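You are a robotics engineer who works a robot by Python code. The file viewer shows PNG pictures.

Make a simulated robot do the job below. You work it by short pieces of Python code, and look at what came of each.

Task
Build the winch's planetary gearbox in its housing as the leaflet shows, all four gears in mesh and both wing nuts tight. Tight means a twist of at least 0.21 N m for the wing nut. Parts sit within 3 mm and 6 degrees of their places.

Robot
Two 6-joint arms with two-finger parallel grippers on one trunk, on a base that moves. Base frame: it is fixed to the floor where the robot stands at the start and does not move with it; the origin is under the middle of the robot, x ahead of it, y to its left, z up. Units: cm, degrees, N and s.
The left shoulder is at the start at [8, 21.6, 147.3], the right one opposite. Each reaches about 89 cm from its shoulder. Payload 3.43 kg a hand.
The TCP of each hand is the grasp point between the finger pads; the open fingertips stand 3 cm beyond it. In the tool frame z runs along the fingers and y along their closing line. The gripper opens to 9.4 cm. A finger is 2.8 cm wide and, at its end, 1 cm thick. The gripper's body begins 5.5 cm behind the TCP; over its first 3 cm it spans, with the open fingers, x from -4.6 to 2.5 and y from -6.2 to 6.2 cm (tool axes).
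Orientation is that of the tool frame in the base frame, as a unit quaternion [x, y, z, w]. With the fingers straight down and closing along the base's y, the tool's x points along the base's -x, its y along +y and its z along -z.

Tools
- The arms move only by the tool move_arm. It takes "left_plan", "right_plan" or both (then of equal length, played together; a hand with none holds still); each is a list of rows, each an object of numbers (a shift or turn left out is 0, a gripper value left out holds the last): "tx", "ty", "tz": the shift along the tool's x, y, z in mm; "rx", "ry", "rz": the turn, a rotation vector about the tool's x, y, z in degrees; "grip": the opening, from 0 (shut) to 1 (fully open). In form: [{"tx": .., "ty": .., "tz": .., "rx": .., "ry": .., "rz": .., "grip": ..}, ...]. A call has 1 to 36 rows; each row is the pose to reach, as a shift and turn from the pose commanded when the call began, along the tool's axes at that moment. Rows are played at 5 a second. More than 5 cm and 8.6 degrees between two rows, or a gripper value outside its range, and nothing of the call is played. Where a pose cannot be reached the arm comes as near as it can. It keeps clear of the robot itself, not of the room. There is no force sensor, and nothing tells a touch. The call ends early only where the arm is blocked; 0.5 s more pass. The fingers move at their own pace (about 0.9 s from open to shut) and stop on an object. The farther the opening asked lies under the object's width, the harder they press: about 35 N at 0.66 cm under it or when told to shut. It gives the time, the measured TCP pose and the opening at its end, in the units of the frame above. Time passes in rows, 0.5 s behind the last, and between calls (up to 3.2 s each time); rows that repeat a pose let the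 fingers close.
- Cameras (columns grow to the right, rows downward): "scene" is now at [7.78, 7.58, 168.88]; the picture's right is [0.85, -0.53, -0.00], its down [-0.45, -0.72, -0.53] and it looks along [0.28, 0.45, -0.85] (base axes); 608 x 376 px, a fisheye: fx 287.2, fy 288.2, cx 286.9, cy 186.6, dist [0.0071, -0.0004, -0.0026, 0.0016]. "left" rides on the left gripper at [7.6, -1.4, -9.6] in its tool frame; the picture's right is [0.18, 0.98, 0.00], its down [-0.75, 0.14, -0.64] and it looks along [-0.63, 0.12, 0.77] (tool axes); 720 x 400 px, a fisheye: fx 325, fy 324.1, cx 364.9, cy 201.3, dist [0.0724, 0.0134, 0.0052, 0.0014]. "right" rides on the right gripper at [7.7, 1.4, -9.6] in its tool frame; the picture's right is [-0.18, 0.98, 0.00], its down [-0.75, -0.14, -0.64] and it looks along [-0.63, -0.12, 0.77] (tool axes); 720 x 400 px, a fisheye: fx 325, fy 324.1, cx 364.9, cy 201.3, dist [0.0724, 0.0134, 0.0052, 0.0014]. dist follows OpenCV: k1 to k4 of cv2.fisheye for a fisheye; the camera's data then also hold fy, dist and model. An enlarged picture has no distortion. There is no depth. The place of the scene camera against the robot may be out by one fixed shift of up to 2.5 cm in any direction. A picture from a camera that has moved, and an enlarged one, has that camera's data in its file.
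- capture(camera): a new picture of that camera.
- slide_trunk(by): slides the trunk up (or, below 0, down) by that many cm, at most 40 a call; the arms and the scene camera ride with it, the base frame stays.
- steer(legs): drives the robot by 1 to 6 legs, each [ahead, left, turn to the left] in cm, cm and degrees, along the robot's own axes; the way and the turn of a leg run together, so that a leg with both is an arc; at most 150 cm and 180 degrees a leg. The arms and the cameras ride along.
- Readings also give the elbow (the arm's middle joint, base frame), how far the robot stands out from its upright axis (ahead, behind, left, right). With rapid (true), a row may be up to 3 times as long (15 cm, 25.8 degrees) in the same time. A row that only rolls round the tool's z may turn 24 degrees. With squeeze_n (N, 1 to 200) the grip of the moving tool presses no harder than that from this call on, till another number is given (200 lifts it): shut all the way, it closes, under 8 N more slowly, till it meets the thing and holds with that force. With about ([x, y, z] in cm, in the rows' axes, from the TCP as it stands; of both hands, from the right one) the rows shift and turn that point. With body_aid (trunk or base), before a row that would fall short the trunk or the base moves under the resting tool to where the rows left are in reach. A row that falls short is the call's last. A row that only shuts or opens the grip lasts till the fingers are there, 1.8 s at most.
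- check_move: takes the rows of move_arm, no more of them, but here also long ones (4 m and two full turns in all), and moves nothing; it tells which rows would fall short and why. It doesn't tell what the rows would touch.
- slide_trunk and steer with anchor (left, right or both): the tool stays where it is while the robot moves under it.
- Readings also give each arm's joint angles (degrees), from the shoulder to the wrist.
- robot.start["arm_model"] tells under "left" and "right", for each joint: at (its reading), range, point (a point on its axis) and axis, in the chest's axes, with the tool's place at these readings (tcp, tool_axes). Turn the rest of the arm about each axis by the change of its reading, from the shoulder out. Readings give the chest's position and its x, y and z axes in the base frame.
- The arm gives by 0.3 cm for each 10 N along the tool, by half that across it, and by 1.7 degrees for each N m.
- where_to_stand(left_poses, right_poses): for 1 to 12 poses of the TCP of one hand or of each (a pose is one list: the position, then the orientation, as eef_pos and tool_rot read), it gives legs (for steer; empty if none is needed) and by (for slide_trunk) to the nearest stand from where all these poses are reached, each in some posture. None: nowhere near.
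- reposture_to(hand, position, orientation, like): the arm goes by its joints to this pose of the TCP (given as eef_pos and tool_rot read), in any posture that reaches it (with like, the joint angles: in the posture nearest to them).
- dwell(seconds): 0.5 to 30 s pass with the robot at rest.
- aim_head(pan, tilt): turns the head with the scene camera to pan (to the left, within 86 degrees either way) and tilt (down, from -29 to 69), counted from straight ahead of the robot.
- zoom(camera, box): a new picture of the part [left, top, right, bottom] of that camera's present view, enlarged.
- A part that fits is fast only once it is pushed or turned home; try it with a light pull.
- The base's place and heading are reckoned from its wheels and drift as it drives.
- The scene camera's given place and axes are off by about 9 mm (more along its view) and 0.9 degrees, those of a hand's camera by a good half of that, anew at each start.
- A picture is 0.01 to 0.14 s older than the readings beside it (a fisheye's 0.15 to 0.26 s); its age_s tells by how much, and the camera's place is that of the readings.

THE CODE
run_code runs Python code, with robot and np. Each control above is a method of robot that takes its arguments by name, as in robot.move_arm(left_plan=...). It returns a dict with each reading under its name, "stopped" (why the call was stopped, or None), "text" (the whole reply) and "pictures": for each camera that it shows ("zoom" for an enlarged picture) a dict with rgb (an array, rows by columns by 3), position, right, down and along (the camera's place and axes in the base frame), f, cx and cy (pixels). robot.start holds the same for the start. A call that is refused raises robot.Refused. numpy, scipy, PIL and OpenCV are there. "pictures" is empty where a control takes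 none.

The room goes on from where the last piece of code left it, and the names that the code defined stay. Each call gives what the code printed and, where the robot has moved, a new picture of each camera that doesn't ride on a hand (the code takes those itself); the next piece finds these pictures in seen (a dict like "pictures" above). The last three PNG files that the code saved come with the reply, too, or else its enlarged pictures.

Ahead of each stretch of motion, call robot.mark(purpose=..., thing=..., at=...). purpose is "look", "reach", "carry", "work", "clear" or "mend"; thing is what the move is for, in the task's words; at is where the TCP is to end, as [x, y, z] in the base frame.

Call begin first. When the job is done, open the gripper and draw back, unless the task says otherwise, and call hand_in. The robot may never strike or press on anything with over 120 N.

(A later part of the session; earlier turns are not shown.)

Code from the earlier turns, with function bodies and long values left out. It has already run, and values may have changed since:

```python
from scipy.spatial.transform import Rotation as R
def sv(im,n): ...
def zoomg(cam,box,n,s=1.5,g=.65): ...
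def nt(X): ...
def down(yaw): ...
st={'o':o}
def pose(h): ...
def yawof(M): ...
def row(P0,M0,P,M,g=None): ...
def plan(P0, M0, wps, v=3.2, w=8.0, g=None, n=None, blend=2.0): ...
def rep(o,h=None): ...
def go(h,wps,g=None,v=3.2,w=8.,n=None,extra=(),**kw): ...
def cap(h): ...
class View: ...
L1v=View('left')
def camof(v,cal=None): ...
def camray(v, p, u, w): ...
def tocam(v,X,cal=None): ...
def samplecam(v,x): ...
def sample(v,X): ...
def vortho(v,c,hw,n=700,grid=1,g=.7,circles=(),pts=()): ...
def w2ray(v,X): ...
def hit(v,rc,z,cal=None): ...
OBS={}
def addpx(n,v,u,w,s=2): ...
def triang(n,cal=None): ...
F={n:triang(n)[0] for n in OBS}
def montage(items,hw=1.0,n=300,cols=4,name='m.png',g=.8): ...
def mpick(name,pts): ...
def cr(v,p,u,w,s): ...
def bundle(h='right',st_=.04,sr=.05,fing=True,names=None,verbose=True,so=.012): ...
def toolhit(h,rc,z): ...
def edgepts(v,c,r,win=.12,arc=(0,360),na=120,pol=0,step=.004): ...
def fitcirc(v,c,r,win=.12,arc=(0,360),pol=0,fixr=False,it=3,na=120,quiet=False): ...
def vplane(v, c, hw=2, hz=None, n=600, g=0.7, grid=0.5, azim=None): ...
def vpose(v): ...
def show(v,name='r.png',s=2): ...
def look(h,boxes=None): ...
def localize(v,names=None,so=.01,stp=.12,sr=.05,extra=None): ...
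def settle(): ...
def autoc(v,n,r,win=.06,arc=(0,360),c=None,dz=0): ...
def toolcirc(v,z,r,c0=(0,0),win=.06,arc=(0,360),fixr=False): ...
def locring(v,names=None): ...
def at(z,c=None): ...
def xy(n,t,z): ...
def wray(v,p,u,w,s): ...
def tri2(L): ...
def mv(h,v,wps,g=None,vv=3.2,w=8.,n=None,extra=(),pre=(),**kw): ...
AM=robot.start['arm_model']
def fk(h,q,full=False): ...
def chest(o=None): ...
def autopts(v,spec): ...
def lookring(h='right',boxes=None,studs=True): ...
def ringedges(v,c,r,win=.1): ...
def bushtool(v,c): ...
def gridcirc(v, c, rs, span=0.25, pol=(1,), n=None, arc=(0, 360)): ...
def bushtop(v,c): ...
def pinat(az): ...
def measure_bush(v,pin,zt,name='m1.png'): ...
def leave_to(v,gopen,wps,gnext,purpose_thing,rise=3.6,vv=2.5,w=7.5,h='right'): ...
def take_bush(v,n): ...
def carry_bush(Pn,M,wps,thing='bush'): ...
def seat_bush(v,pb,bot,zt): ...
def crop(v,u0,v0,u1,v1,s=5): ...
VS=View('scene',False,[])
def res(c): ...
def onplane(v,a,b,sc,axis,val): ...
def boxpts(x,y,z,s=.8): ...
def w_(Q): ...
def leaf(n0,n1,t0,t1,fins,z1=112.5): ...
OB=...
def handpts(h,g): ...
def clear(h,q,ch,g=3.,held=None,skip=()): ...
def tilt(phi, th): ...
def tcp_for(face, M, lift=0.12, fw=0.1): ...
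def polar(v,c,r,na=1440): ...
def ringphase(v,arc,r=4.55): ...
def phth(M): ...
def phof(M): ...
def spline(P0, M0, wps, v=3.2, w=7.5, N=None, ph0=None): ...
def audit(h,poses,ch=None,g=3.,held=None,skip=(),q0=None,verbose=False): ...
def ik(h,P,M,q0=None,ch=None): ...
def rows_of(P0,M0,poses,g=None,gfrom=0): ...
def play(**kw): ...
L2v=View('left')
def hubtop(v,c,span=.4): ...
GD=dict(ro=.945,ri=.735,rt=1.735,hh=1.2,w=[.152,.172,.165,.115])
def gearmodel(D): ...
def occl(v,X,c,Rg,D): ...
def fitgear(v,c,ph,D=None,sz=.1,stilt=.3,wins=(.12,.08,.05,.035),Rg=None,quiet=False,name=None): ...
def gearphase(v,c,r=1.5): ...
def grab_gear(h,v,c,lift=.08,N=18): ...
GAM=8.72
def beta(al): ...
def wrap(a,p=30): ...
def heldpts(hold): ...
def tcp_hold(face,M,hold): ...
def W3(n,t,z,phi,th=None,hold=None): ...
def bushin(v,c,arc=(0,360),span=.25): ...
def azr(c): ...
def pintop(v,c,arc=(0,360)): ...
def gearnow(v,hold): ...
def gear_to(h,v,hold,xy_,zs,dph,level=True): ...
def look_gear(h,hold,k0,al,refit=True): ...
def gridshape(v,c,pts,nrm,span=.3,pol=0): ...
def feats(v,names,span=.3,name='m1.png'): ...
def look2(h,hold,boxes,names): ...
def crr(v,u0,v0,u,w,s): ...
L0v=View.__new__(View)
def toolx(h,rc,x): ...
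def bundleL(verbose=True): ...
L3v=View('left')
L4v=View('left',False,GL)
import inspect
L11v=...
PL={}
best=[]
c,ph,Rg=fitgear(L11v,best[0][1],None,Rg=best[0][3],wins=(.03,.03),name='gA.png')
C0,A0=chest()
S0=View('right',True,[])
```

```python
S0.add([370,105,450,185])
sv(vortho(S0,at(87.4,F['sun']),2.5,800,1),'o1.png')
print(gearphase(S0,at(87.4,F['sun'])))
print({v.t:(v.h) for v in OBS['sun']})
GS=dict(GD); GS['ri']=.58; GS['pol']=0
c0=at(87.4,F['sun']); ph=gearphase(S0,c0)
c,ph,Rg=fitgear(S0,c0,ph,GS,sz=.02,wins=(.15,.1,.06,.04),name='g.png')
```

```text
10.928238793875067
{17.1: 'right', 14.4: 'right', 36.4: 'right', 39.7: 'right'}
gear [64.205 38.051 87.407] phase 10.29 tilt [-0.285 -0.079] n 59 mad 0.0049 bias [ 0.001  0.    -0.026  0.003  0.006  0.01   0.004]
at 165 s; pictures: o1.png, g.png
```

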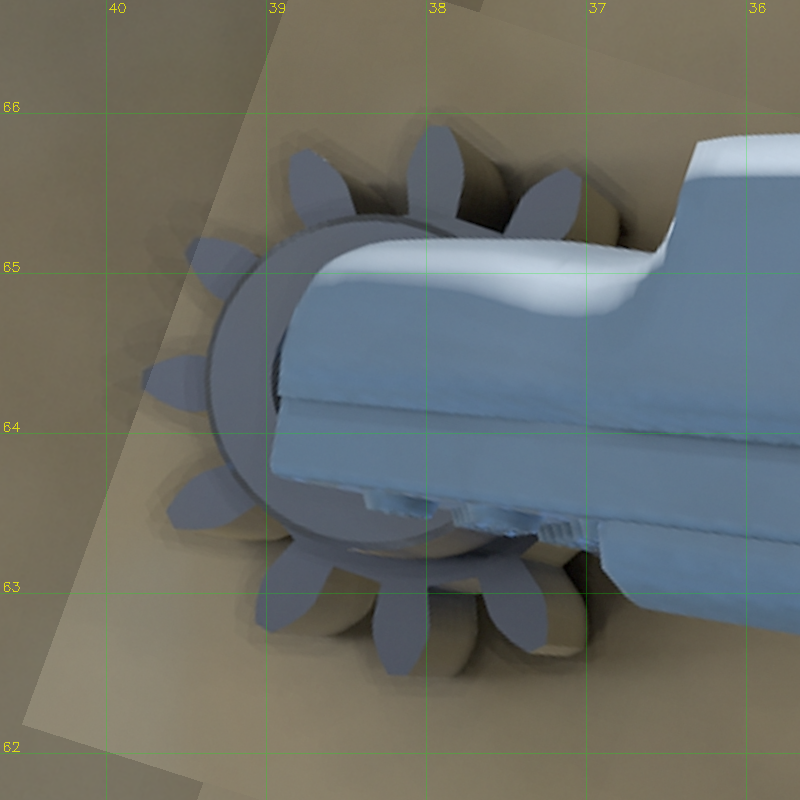

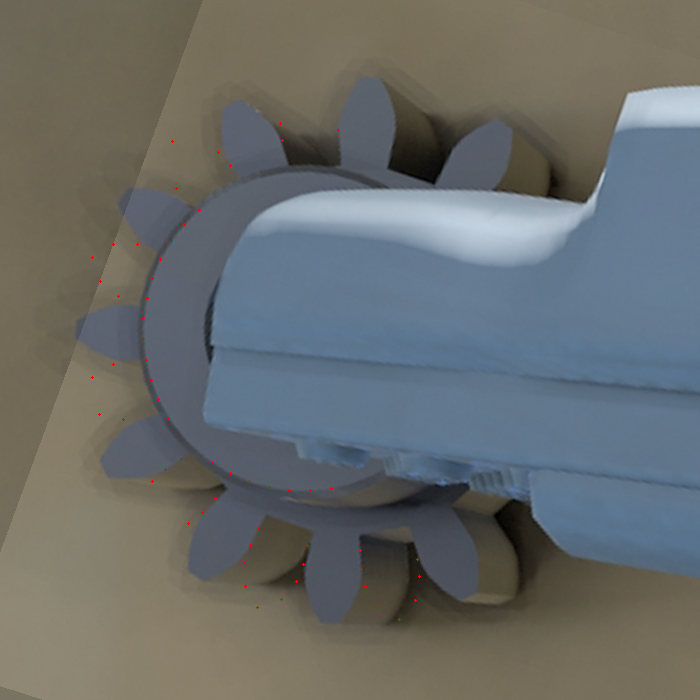

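```python
src=inspect.getsource(fitgear).replace('def fitgear','def fitsun').replace("I=np.sqrt(sample(v,X[:,None]+ss[None,:,None]*Nw[:,None]).mean(2).clip(0)); Gd=-gaussian_filter1d(I,2,axis=1,order=1)","I=np.sqrt(sample(v,X[:,None]+ss[None,:,None]*Nw[:,None]).clip(0)); Gd=np.linalg.norm(gaussian_filter1d(I,2.5,axis=1,order=1),axis=2)")
exec(src)
c,ph,Rg=fitsun(S0,at(87.4,np.array([64.205,38.05,0])),26,GS,sz=.05,wins=(.08,.05,.04),name='g.png'); SUN0=(c,ph)
for nm,(cc,p) in PL.items():
    a=azr(cc)[0]; print(nm,azr(cc),round(p,2),'sun phase wanted',round((2*a-p+15)%30,2))
print((4*-54.4-3*GAM+15)%30)
```

```text
gear [64.204 38.052 87.398] phase 25.56 tilt [-0.17   0.053] n 74 mad 0.0017 bias [ 0.002  0.     0.002 -0.002 -0.002 -0.001 -0.001]
A (-53.91, 2.847) 14.34 sun phase wanted 12.84
C (66.45, 2.954) 13.24 sun phase wanted 14.66
B (-175.6, 2.984) 15.73 sun phase wanted 8.07
11.240000000000009
at 165 s; pictures: g.png
```

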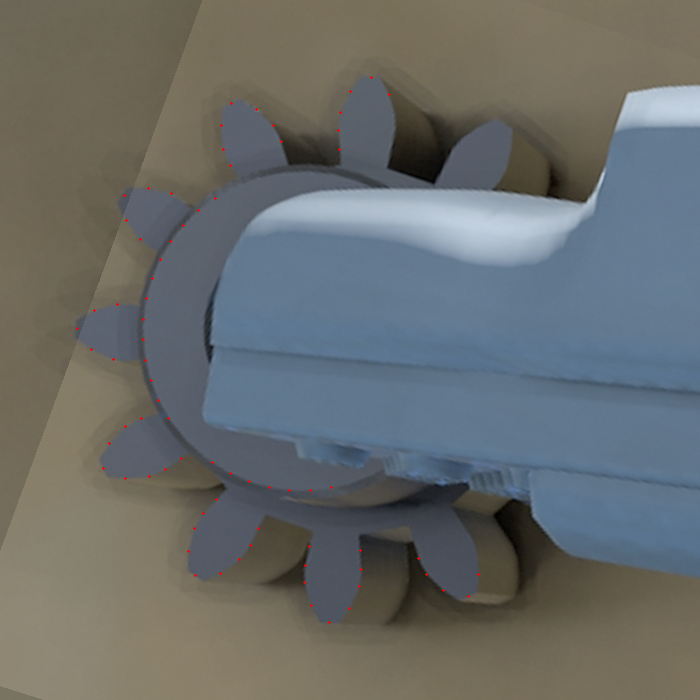

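```python
ch=(C0+[0,0,14.5],A0)
sc=SUN0[0].copy()
def sun_tcp(face,M,lift=.15,off=.9): return np.asarray(face)-M@np.array([off,0,3.08+lift])
q=ik('right',*pose('right'),None,ch)[0]
for psi in (-130.6,-100.6,-70.6,-40.6,-10.6,19.4):
    M=down(psi); T=sun_tcp(sc,M); print(psi,end=' '); audit('right',[(T+[0,0,z],M) for z in (8,4,0)],ch,skip=('sun',),q0=q)
for psi in (-54.5,65.5):
    M=down(psi); T=sun_tcp(at(89.8),M); print(psi,end=' '); audit('right',[(T+[0,0,z],M) for z in (6,4,0)],ch,skip=('sun',),q0=q)
print(nt(sc))
for k in OB: 
    X=np.array(OB[k]); N_=np.array([nt(x) for x in X[::max(1,len(X)//300)]]); print(k,N_.min(0),N_.max(0))
```

```text
-130.6 right 3 rows; near: {'leaf': (4.5, 2), 'board': (0.9, 2), 'table': (1.6, 2)} bad [] max dq [0. 1. 0. 8. 0. 7. 0.] end [ -7.  21.   0.  70.  -0. -91. 156.]
-100.6 right 3 rows; near: {'leaf': (0.3, 0), 'board': (0.8, 2), 'table': (1.6, 2)} bad [] max dq [0. 1. 0. 8. 0. 7. 0.] end [ -7.  22.   0.  69.  -0. -91. 126.]
-70.6 right 3 rows; near: {'leaf': (0.2, 1), 'board': (1.3, 2), 'table': (1.6, 2)} bad [] max dq [0. 1. 0. 8. 0. 7. 0.] end [ -7.  22.   0.  68.  -0. -90.  96.]
-40.6 right 3 rows; near: {'leaf': (0.1, 2), 'board': (1.5, 2), 'table': (1.6, 2)} bad [] max dq [0. 0. 0. 8. 0. 7. 0.] end [ -7.  23.   0.  66.  -0. -90.  66.]
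-10.6 right 3 rows; near: {'leaf': (2.7, 2), 'board': (2.3, 2), 'table': (1.6, 2)} bad [] max dq [0. 0. 0. 8. 0. 7. 0.] end [ -7.  24.   0.  65.  -0. -89.  36.]
19.4 right 3 rows; near: {'leaf': (4.8, 0), 'board': (3.6, 2), 'table': (1.6, 2)} bad [] max dq [0. 1. 0. 8. 0. 7. 0.] end [ -8.  24.   0.  65.  -0. -89.   6.]
-54.5 right 3 rows; near: {'housing': (0.1, 2), 'table': (4.0, 2)} bad [] max dq [0. 1. 0. 6. 0. 7. 0.] end [ -38.   -3.    0.  105.   -0. -102.  111.]
65.5 right 3 rows; near: {'housing': (0.2, 2), 'table': (4.0, 2)} bad [] max dq [0. 1. 0. 6. 0. 7. 0.] end [ -40.   -1.    0.  103.   -0. -102.   -7.]
[73.094 15.076 87.398]
leaf [66.067 -0.099 86.2  ] [ 92.832  43.392 112.5  ]
leaf2 [100.638  57.38   86.2  ] [129.2   101.336 112.5  ]
sill [ 91.599 -28.449  94.8  ] [135.669  91.826  99.8  ]
wall [ 89.889 -43.643  86.   ] [136.214  91.402 135.   ]
post [ 41.71  -37.793  80.   ] [ 50.445 -29.368 150.   ]
shelf [ 41.71  -51.142 122.   ] [ 89.211 -29.368 134.   ]
sun [ 71.873 -11.715  86.   ] [76.354 -7.172 88.6  ]
board [ 52.561 -29.083  86.   ] [70.775 -2.809 88.4  ]
housing [50.877  4.132 86.   ] [65.113 20.623 92.6  ]
cover [56.053 35.694 86.   ] [72.577 52.218 91.   ]
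drv [86.559 52.852 86.   ] [99.394 75.607 89.   ]
at 165 s; pictures: none, as the robot has not moved
```

```python
Pl,Ml=pose('left')
robot.mark(purpose='clear',thing='third planet gear',at=list(map(float,Pl+[0,0,14.5])))
o=robot.slide_trunk(by=14.5,anchor='right'); rep(o); print(o['text'][:300])
settle()
zoomg('scene',[110,190,270,330],'z.png')
```

```text
left [ 34.42  46.72 111.44] yaw 106.12 z-axis [ 12.19 -42.48] grip 2.32 j [-7.3, -14.0, 0.0, 136.2, 53.2, -106.2, 118.8]
right [61.18 34.42 95.33] yaw -100.07 z-axis [ 6.66 37.57] grip 3.01 j [11.5, 5.2, 0.0, 90.9, 40.0, -83.6, 106.6]
t 168.0 stopped None chest z 146.77
t: 168.0
left_eef_pos: [34.42, 46.72, 111.44]
left_tool_rot: [0.723, -0.543, 0.34, 0.257]
left_grip_width: 2.32
left_joint angles: [-7.3, -14.0, 0.0, 136.2, 53.2, -106.2, 118.8]
left_elbow: [1.43, 56.42, 110.7]
right_eef_pos: [61.18, 34.42, 95.33]
right_tool_rot: [0.716, 0.6, 0.273, -0.229]
right_gr
at 169 s; pictures: scene, z.png
```

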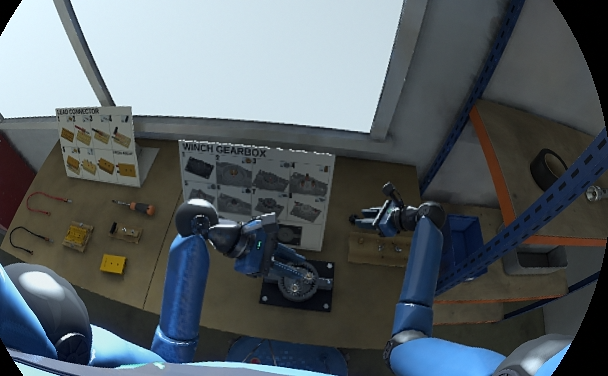

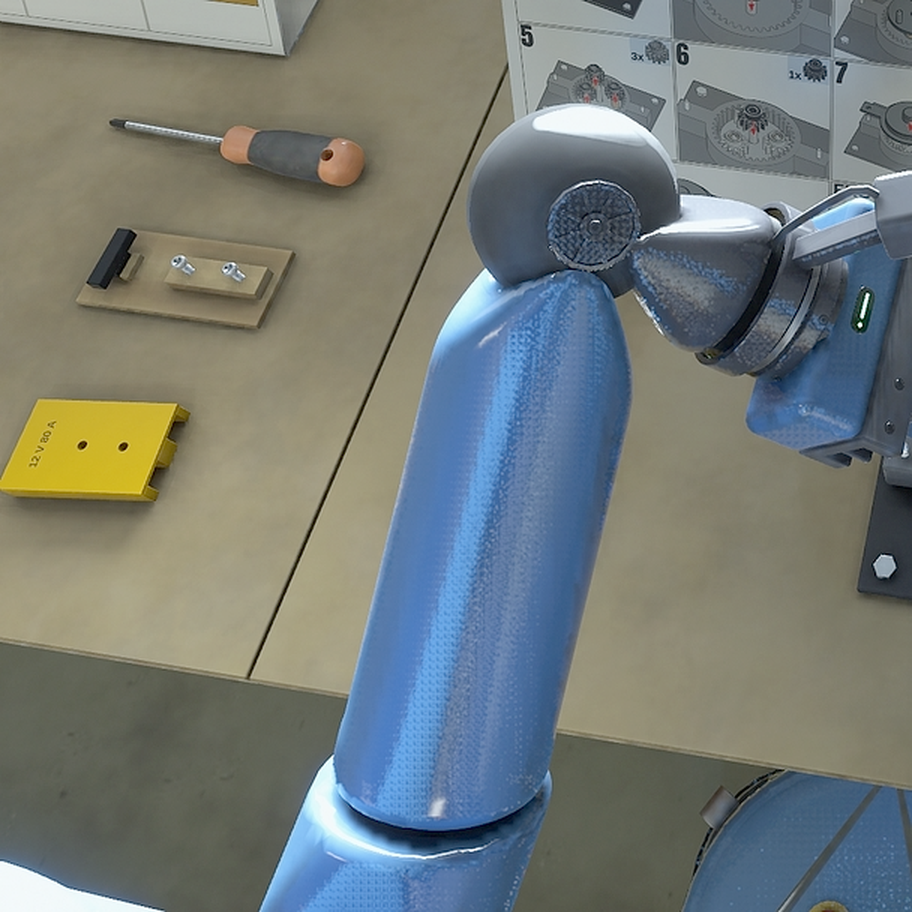

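```python
L12v=View('left',True,[]); show(L12v,'l.png')
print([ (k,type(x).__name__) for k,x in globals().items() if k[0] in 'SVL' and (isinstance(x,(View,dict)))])
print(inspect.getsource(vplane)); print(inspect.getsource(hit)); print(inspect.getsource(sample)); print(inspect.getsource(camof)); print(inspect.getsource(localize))
```

```text
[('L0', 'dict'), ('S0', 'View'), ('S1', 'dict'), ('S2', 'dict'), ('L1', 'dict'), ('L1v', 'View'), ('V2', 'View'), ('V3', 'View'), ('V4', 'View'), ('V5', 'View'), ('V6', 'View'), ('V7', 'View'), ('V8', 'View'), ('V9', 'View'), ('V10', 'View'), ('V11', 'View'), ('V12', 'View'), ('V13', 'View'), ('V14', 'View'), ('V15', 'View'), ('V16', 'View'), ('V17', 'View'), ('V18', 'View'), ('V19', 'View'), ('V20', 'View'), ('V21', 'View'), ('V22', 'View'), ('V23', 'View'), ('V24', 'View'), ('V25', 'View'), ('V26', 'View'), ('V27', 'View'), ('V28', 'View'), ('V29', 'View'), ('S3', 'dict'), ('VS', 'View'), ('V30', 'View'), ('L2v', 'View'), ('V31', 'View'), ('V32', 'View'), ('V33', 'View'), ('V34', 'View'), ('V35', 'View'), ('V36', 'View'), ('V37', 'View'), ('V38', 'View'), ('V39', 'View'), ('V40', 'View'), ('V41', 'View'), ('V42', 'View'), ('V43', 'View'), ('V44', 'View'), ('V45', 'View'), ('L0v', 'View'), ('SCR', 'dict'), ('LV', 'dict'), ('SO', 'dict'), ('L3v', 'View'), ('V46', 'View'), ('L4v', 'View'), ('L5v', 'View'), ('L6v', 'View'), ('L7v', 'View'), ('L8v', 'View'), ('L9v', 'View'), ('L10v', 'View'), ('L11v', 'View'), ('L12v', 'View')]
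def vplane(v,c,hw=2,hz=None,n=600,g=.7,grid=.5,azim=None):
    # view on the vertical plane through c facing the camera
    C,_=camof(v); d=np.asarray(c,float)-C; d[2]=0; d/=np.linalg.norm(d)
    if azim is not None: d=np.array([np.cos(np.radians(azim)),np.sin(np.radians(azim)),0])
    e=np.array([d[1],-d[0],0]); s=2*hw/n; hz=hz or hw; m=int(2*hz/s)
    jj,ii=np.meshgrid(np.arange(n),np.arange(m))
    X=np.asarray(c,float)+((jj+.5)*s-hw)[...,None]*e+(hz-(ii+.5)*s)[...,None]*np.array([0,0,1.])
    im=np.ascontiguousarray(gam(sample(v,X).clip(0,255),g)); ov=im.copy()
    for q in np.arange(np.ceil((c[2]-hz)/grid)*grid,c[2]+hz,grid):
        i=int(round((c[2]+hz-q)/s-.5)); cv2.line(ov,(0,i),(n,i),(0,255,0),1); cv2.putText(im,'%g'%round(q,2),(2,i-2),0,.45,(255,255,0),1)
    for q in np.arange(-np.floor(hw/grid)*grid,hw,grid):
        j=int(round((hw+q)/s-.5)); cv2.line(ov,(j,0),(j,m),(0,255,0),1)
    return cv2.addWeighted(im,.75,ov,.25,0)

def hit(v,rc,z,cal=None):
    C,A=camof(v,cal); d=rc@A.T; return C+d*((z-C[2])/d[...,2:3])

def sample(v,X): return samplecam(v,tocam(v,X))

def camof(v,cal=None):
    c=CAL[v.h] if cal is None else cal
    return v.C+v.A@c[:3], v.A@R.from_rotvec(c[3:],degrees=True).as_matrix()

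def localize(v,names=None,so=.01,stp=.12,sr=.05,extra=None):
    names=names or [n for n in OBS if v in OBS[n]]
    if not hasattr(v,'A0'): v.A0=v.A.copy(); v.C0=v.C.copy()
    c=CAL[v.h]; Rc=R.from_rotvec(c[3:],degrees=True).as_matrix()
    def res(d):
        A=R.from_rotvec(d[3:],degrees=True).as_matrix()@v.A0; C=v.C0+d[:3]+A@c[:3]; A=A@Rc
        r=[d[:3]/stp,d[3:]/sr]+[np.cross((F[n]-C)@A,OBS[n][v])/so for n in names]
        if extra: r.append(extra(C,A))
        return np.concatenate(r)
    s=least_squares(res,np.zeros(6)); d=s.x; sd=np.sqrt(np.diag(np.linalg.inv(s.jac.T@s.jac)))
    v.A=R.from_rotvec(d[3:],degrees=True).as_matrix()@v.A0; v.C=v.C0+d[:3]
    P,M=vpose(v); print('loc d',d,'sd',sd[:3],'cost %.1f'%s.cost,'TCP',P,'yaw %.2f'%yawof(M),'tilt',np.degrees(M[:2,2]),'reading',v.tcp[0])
at 169 s; pictures: l.png
```

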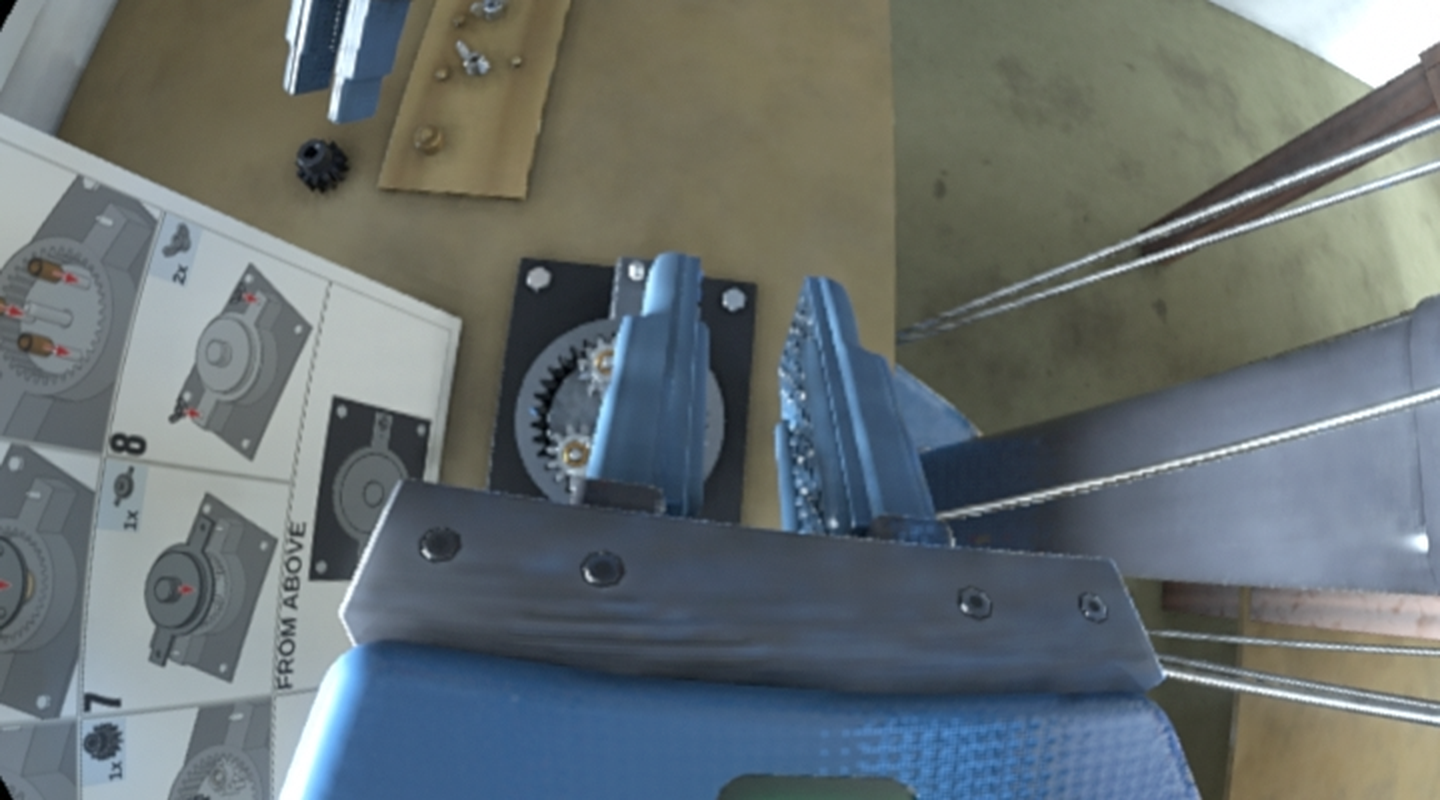

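```python
L12v.add([130,50,195,115]); L12v.add([205,0,270,65])
a=zoomg('left',[135,58,185,108],'z1.png',1.0,.5)
b=zoomg('left',[50,100,230,350],'z2.png',1.8,.8)
c_=zoomg('left',[210,0,270,55],'z3.png',1.2,.8)
```

```text
at 169 s; pictures: z1.png, z2.png, z3.png
```

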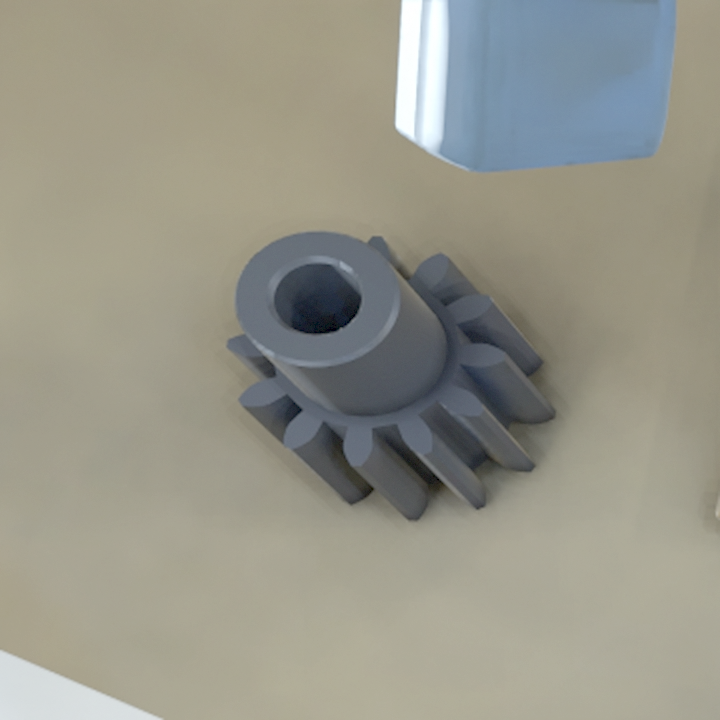

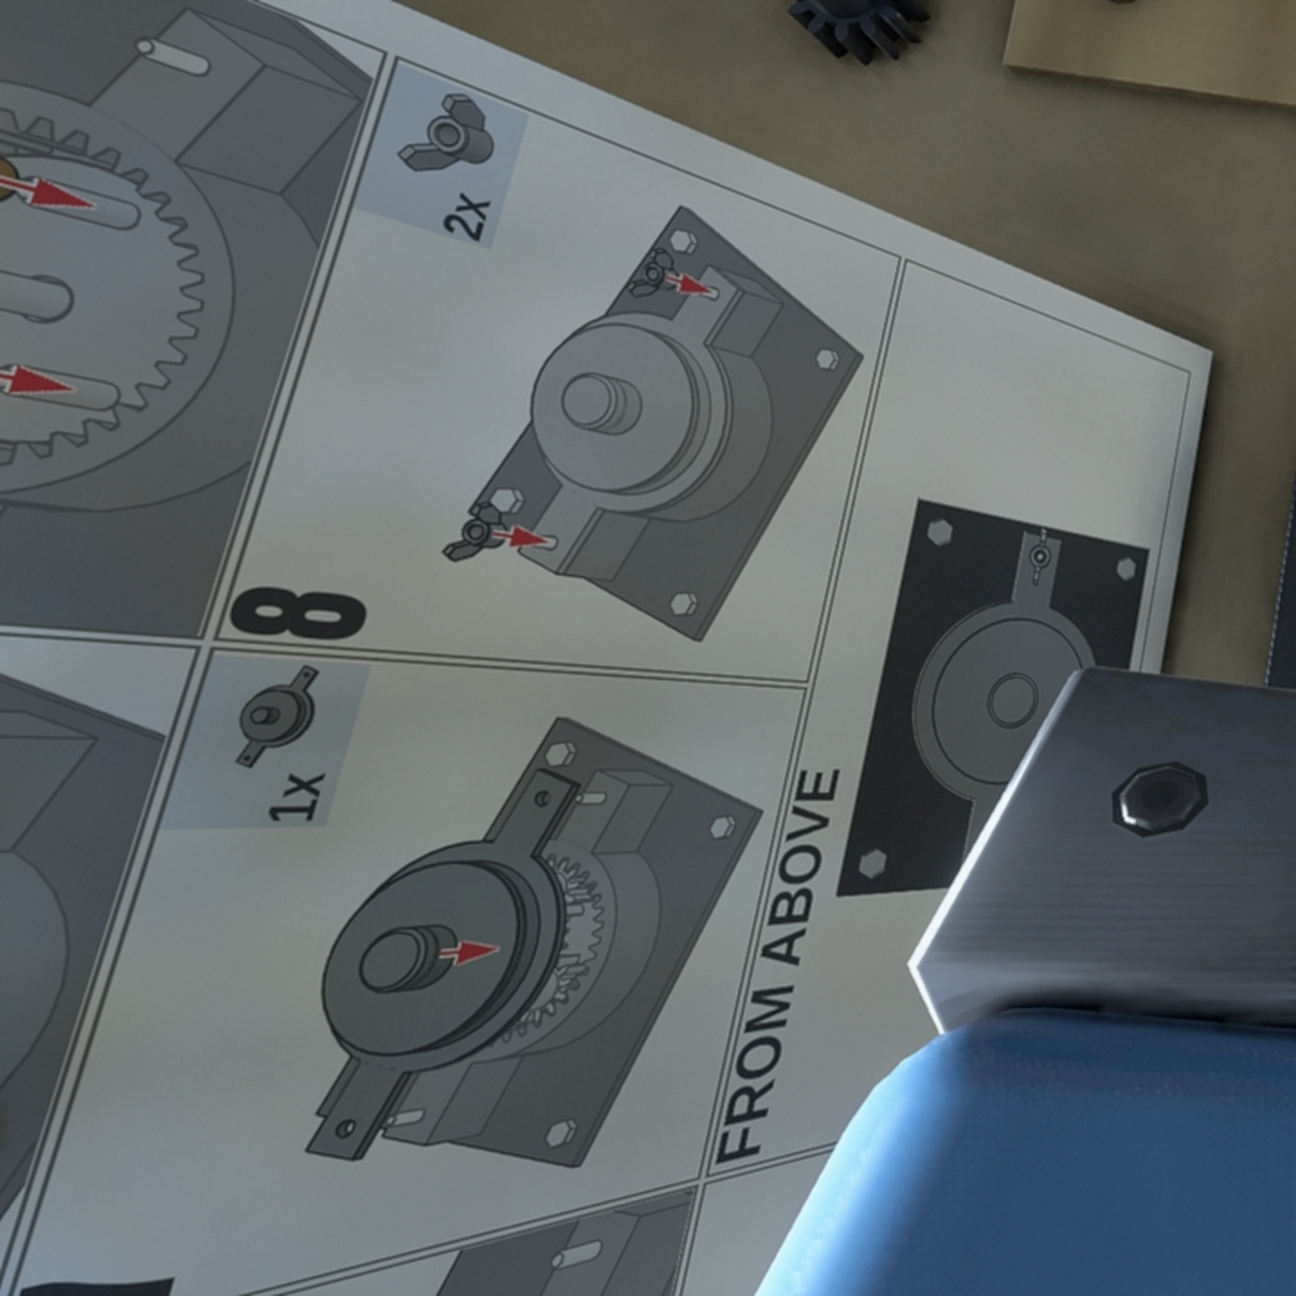

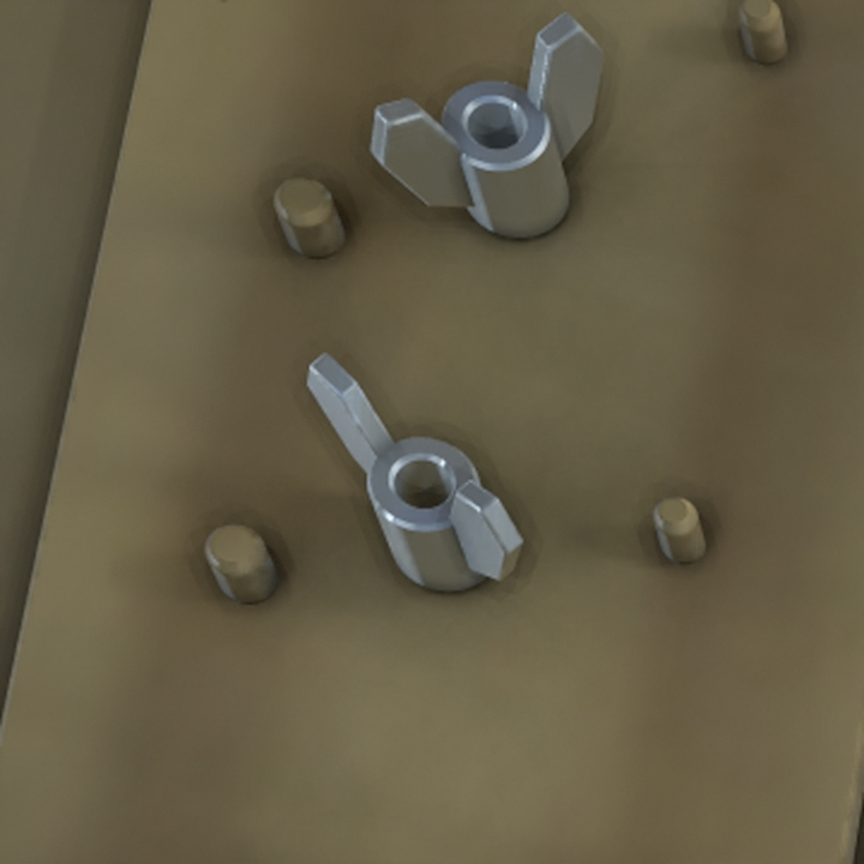

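```python
print(VS.h,VS.t,VS.C,len(VS.tiles), L0v.h,L0v.t, L1v.t, L2v.t,L3v.t)
ims=[]
for v in (VS,L0v,L1v,L2v,L3v,L4v):
    try: ims.append(vortho(v,np.array([24,75,86.2]),13,450,5))
    except Exception as e: print(e)
sv(np.vstack([np.hstack(ims[:3]),np.hstack(ims[3:6])]),'o1.png')
```

```text
scene 97.2 [ 16.79  39.4  166.75] 0 left 0 6.5 104.6 145.5
at 169 s; pictures: o1.png
```

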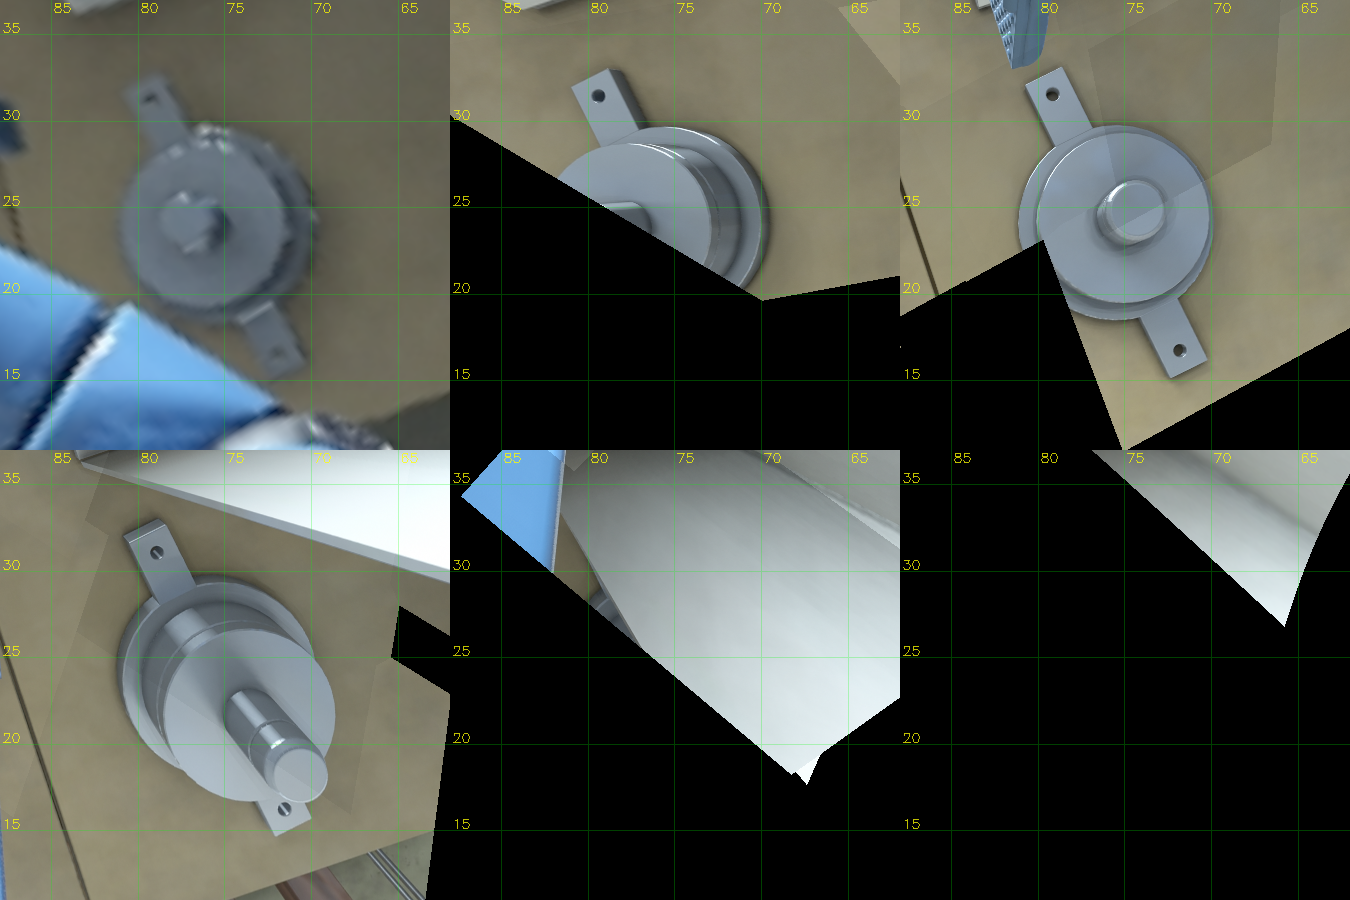

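```python
def tri2(obs):
    A=np.zeros((3,3)); b=np.zeros(3); L=[]
    for v,X in obs:
        C,_=camof(v); d=np.asarray(X,float)-C; d/=np.linalg.norm(d); Pj=np.eye(3)-np.outer(d,d); A+=Pj; b+=Pj@C; L.append((C,Pj))
    X=np.linalg.solve(A,b); return X,[round(float(np.linalg.norm(Pj@(X-C))),3) for C,Pj in L]
print(tri2([(L1v,[24.75,74.4,86.2]),(L2v,[18.2,70.7,86.2])]))
print(tri2([(L1v,[31.55,79.2,86.2]),(L2v,[31.05,78.95,86.2]),(L0v,[31.45,79.4,86.2])]))
print(tri2([(L1v,[16.75,71.85,86.2]),(L2v,[16.25,71.55,86.2])]))
print(camof(L1v)[0],camof(L2v)[0])
sv(vplane(L2v,np.array([24.2,75.5,90]),hw=7,n=1000),'o1.png')
```

```text
(array([23.998, 75.61 , 89.832]), [0.047, 0.047])
(array([31.393, 79.2  , 86.426]), [0.053, 0.092, 0.091])
(array([16.793, 71.982, 86.521]), [0.013, 0.013])
[ 19.598  82.725 110.299] [ 50.698  97.911 106.584]
at 169 s; pictures: o1.png
```

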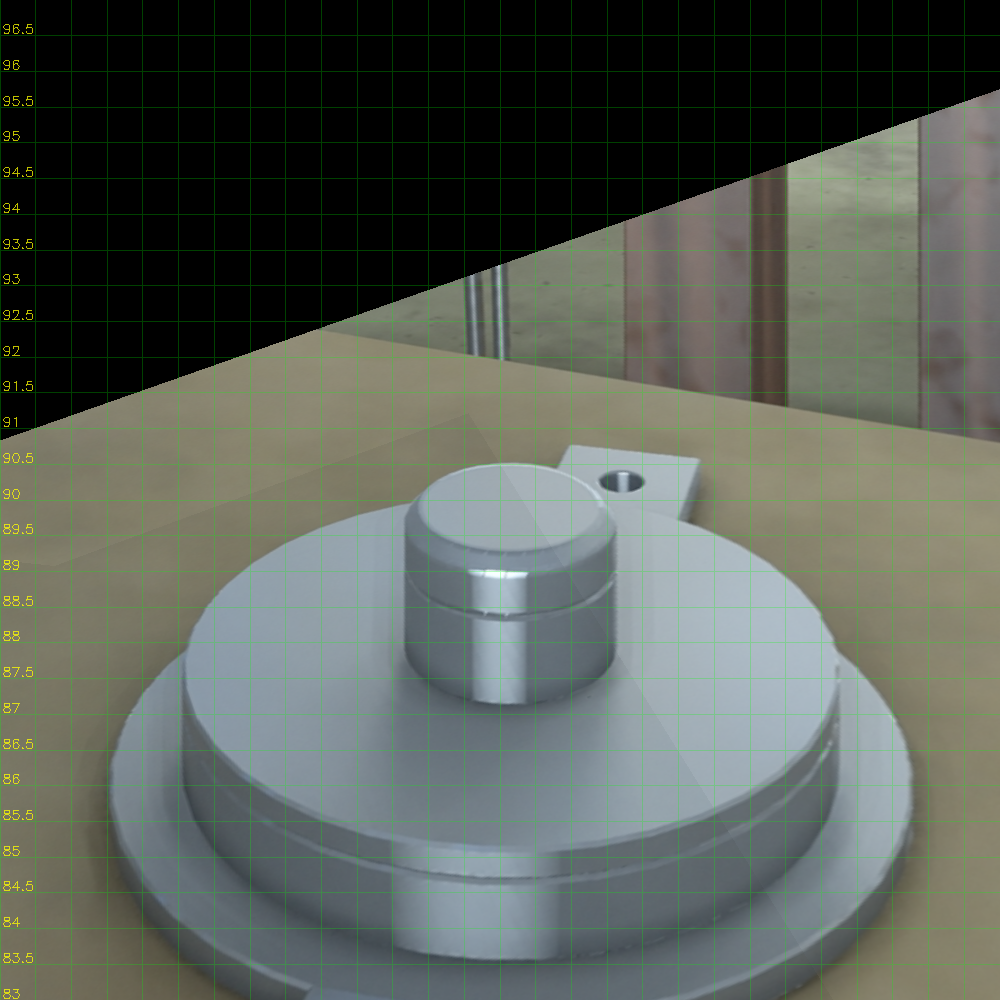

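```python
CV=np.array([24.08,75.6,89.9])
Pl,Ml=pose('left'); Pr,Mr=pose('right')
wl=[(np.array([30.5,58,106.]),290,33),(np.array([25.5,71.5,99.5]),295,9),(at(96.0,CV),296.3,0)]
pl_=spline(Pl,Ml,wl,v=3.3,w=6.5); N=len(pl_)
audit('left',pl_,g=4.2)
Ms=down(-130.6); Ts=sun_tcp(sc,Ms)
wr=[(np.array([62.8,36.6,95.6]),62,18),(Ts+[0,0,3.3],49.4,0)]
pr_=spline(Pr,Mr,wr,N=N); audit('right',pr_,g=3.,verbose=True)
rl=rows_of(Pl,Ml,pl_,4.2/9.4); rr=rows_of(Pr,Mr,pr_)
print(robot.check_move(left_plan=rl,right_plan=rr)['text'])
```

```text
left 12 rows; near: {'cover': (1.9, 11)} bad [(2, array([   4.,  -16.,    0.,  136.,   45., -115.,  108.]), np.float64(0.0)), (3, array([   8.,  -16.,    0.,  136.,   41., -118.,  103.]), np.float64(0.0)), (4, array([  12.,  -17.,    0.,  135.,   36., -119.,   98.]), np.float64(0.0)), (5, array([  16.,  -17.,    0.,  134.,   30., -120.,   92.]), np.float64(0.0)), (6, array([  20.,  -16.,    0.,  133.,   24., -120.,   87.]), np.float64(0.0)), (7, array([  23.,  -16.,    0.,  132.,   18., -119.,   81.]), np.float64(0.0)), (8, array([  25.,  -16.,    0.,  130.,   12., -117.,   77.]), np.float64(0.0))] max dq [5. 1. 0. 3. 6. 4. 6.] end [  28.  -16.    0.  123.    0. -107.   70.]
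0 [69.279 12.787 95.406] [ 10.   5.   0.  92.  38. -83. 109.] {'sun': 3.6, 'board': 3.7}
1 [69.696 13.098 95.491] [  8.   5.   0.  93.  33. -83. 115.] {'sun': 3.6, 'board': 3.8}
2 [70.088 13.383 95.547] [  6.   6.   0.  94.  28. -83. 121.] {'sun': 3.6, 'board': 3.8}
3 [70.454 13.64  95.58 ] [  3.   7.   0.  94.  23. -84. 126.] {'sun': 3.6, 'board': 3.8}
4 [70.792 13.864 95.595] [  1.   8.   0.  93.  19. -86. 131.] {'sun': 3.6, 'board': 3.8}
5 [71.101 14.053 95.6  ] [ -1.  10.   0.  93.  14. -87. 136.] {'sun': 3.6, 'board': 3.8}
6 [71.379 14.205 95.588] [ -2.  11.   0.  91.  11. -90. 141.] {'sun': 3.7, 'board': 3.9}
7 [71.637 14.338 95.409] [ -4.  13.   0.  89.   8. -92. 145.] {'sun': 3.5, 'board': 3.7}
8 [71.874 14.454 95.058] [ -5.  15.   0.  86.   5. -94. 149.] {'sun': 3.3, 'board': 3.5}
9 [72.088 14.546 94.591] [ -6.  18.   0.  82.   2. -95. 152.] {'sun': 2.9, 'board': 3.1}
10 [72.249 14.603 94.144] [ -7.  20.   0.  78.   1. -97. 155.] {'sun': 2.4, 'board': 2.7}
11 [72.318 14.621 93.928] [ -7.  21.   0.  76.  -0. -97. 156.] {'sun': 2.2, 'board': 2.6}
right 12 rows; near: {'leaf': (4.5, 11), 'sun': (2.2, 11), 'board': (2.6, 11), 'table': (4.9, 11)} bad [] max dq [2. 2. 0. 4. 5. 2. 6.] end [ -7.  21.   0.  76.  -0. -97. 156.]
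left hand would fall short: row 4, 5, 6, 7, 8, 9, 10, 11, 12 (row 4: joint 5 at its end (1 is at the shoulder); short by 2.1 cm and 3.0 degrees; another posture of the arm reaches the last pose; with body_aid the robot looks for a place from which the rows are in reach)
at 169 s; pictures: scene
```

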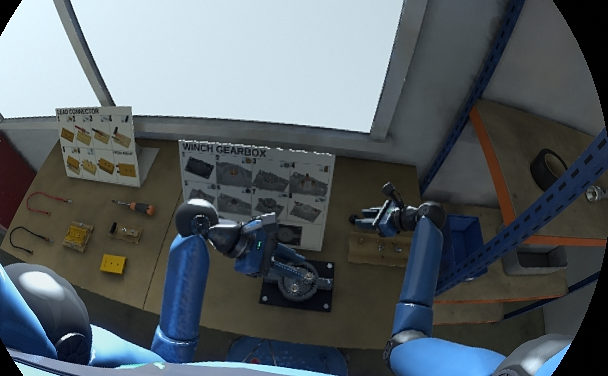

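```python
def jpath(h,P1,M1,N,via=None,q1=None,bump=None):
    Cc,Ac=chest(); q0=np.array(st['o'][h+'_joint angles'],float); P0,M0=pose(h)
    q0=ik(h,P0,M0,q0)[0]; q1=ik(h,P1,M1,q0 if q1 is None else q1)[0]
    sp=np.ones(N); sp[0]=.5; sp[-1]=.4; sp[-2]=.85; U=np.cumsum(sp)/sp.sum(); out=[]
    for u in U:
        p,m=fk(h,q0+u*(q1-q0)); out.append((Cc+Ac@p+(0 if bump is None else np.asarray(bump)*np.sin(np.pi*u)),Ac@m))
    out[-1]=(np.asarray(P1,float),M1); return out
def steps(P0,M0,poses):
    L=[(P0,M0)]+list(poses); return np.round([np.linalg.norm(b[0]-a[0]) for a,b in zip(L,L[1:])],1),np.round([np.degrees(R.from_matrix(a[1].T@b[1]).magnitude()) for a,b in zip(L,L[1:])],1)
pl_=jpath('left',at(96.0,CV),down(116.3),12,q1=[28,-16,0,123,0,-107,70]); audit('left',pl_,g=4.2,verbose=True); print(steps(Pl,Ml,pl_))
rl=rows_of(Pl,Ml,pl_,4.2/9.4)
print(robot.check_move(left_plan=rl,right_plan=rr)['text'])
```

```text
0 [ 48.654  34.116 110.524] [  -6.  -14.    0.  135.   51. -106.  117.] {}
1 [ 50.201  36.609 108.67 ] [  -3.  -14.    0.  134.   46. -106.  112.] {}
2 [ 51.412  39.32  106.876] [   1.  -14.    0.  133.   41. -106.  108.] {}
3 [ 52.265  42.203 105.157] [   4.  -15.    0.  132.   36. -106.  103.] {}
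4 [ 52.745  45.207 103.526] [   7.  -15.    0.  130.   31. -106.   98.] {}
5 [ 52.843  48.283 101.995] [  11.  -15.    0.  129.   26. -106.   94.] {}
6 [ 52.56   51.378 100.575] [  14.  -15.    0.  128.   21. -106.   89.] {}
7 [51.902 54.444 99.277] [  17.  -15.    0.  127.   16. -107.   85.] {}
8 [50.882 57.431 98.11 ] [  21.  -16.    0.  125.   11. -107.   80.] {'cover': 3.6}
9 [49.521 60.296 97.082] [  24.  -16.    0.  124.    6. -107.   76.] {'cover': 2.7}
10 [48.116 62.603 96.321] [  27.  -16.    0.  123.    2. -107.   72.] {'cover': 2.1}
11 [47.381 63.642 96.   ] [  28.  -16.    0.  123.    0. -107.   70.] {'cover': 1.9}
left 12 rows; near: {'cover': (1.9, 11)} bad [] max dq [3. 0. 0. 1. 5. 0. 5.] end [  28.  -16.    0.  123.    0. -107.   70.]
(array([1.7, 3.5, 3.5, 3.5, 3.5, 3.4, 3.4, 3.4, 3.4, 3.3, 2.8, 1.3]), array([2.9, 5.6, 5.5, 5.4, 5.3, 5.2, 5.1, 5. , 5. , 4.9, 4.2, 2. ]))
every row is in reach
at 169 s; pictures: scene
```

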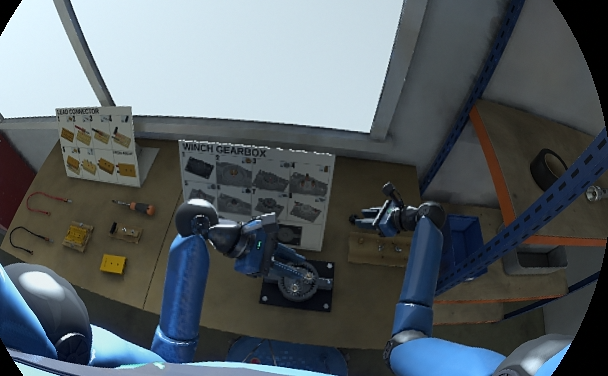

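```python
robot.mark(purpose='reach',thing='sun gear',at=list(map(float,Ts)))
play(left_plan=rl,right_plan=rr); settle()
S1v=View('right',True,[]); show(S1v,'r.png'); L13v=View('left',True,[]); show(L13v,'l.png')
```

```text
left [23.82 75.35 95.81] yaw 116.66 z-axis [0.06 0.1 ] grip 4.23 j [28.3, -16.6, 0.0, 123.1, 0.1, -106.2, 70.2]
right [63.57 37.37 93.77] yaw -130.46 z-axis [-0.15  0.06] grip 3.01 j [-7.6, 20.8, 0.0, 76.3, 0.1, -97.2, 156.2]
t 171.5 stopped None chest z 146.77
at 172 s; pictures: scene, r.png, l.png
```

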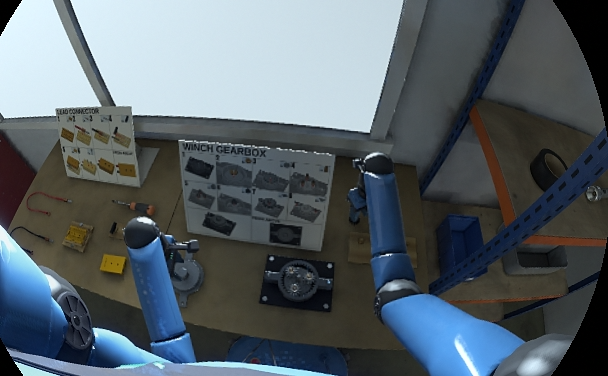

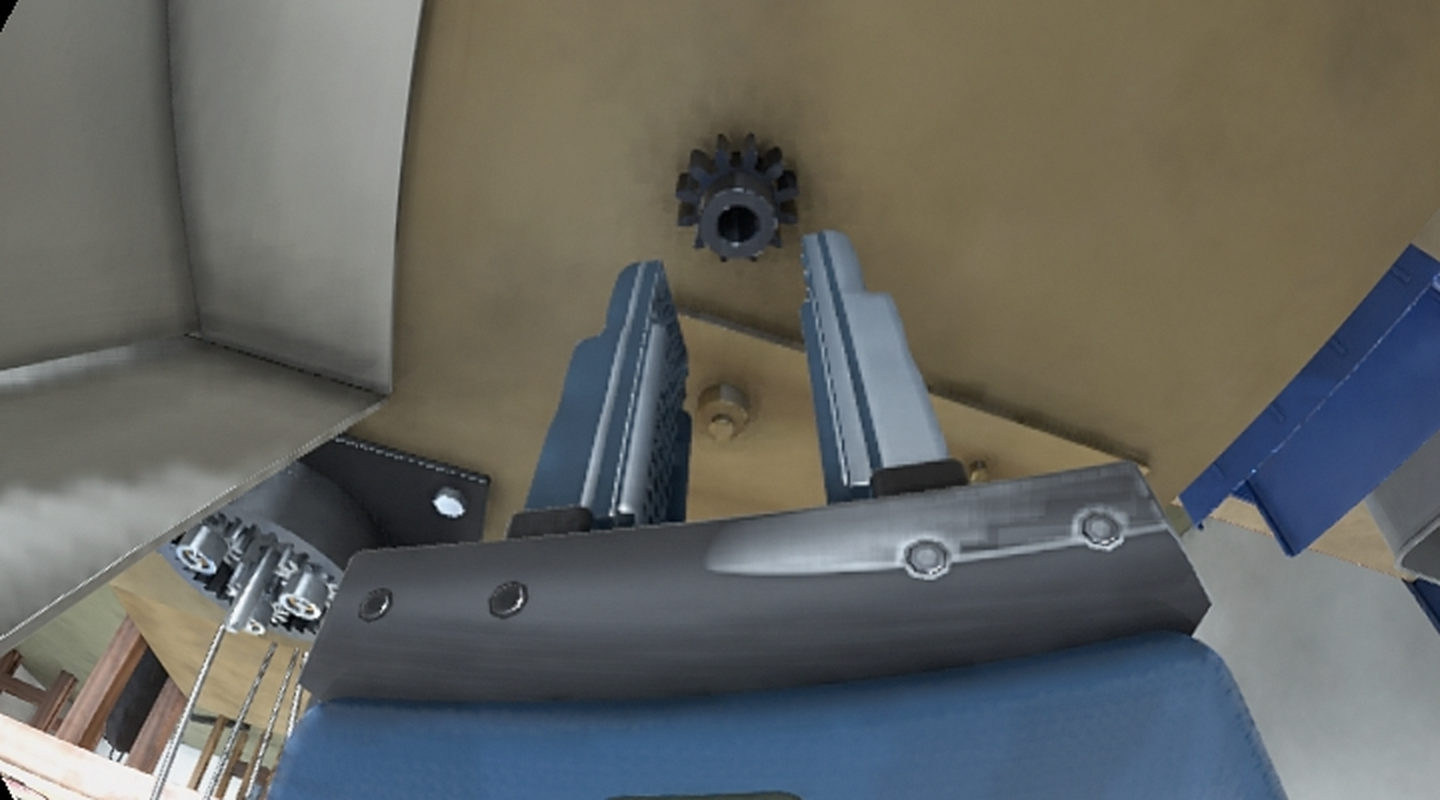

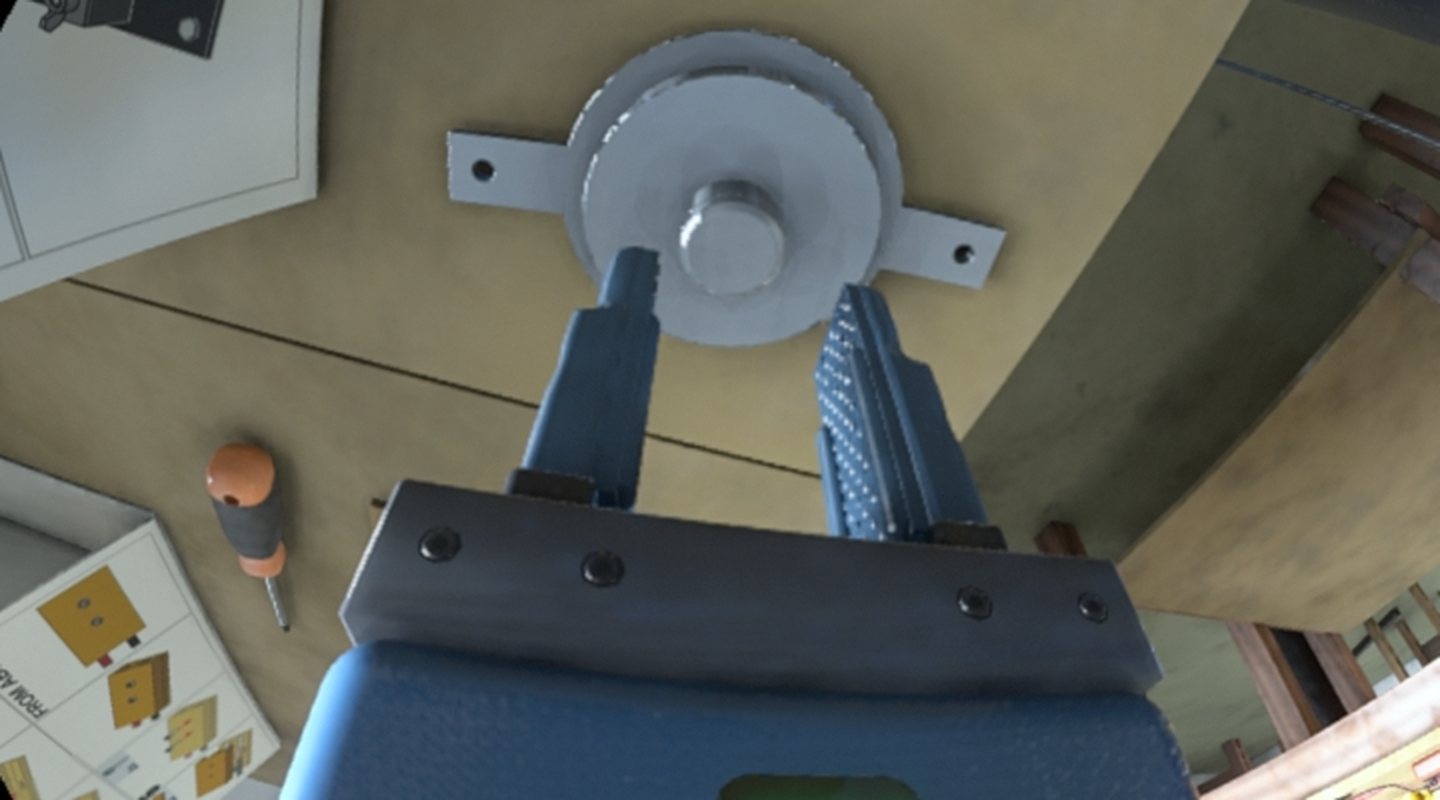

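```python
S1v.add([330,58,410,138])
for hh,ri in [(1.2,.58),(1.3,.58),(1.4,.58)]:
    GS['hh']=hh; GS['ri']=ri
    c,ph,Rg=fitsun(S1v,SUN0[0],SUN0[1],GS,sz=.1,wins=(.15,.1,.06,.04),name='g%d.png'%(hh*10))
```

```text
gear [64.085 38.017 87.309] phase 25.60 tilt [-0.037  0.036] n 176 mad 0.0038 bias [ 0.004 -0.    -0.001 -0.002 -0.003 -0.003 -0.003]
gear [64.066 38.001 87.25 ] phase 25.58 tilt [0.355 0.263] n 168 mad 0.0045 bias [ 0.009  0.016  0.002 -0.001 -0.001 -0.001 -0.001]
gear [64.047 37.987 87.188] phase 25.59 tilt [1.142 0.933] n 166 mad 0.0089 bias [ 0.004  0.011  0.002 -0.001 -0.001 -0.     0.002]
at 172 s; pictures: g12.png, g13.png, g14.png
```

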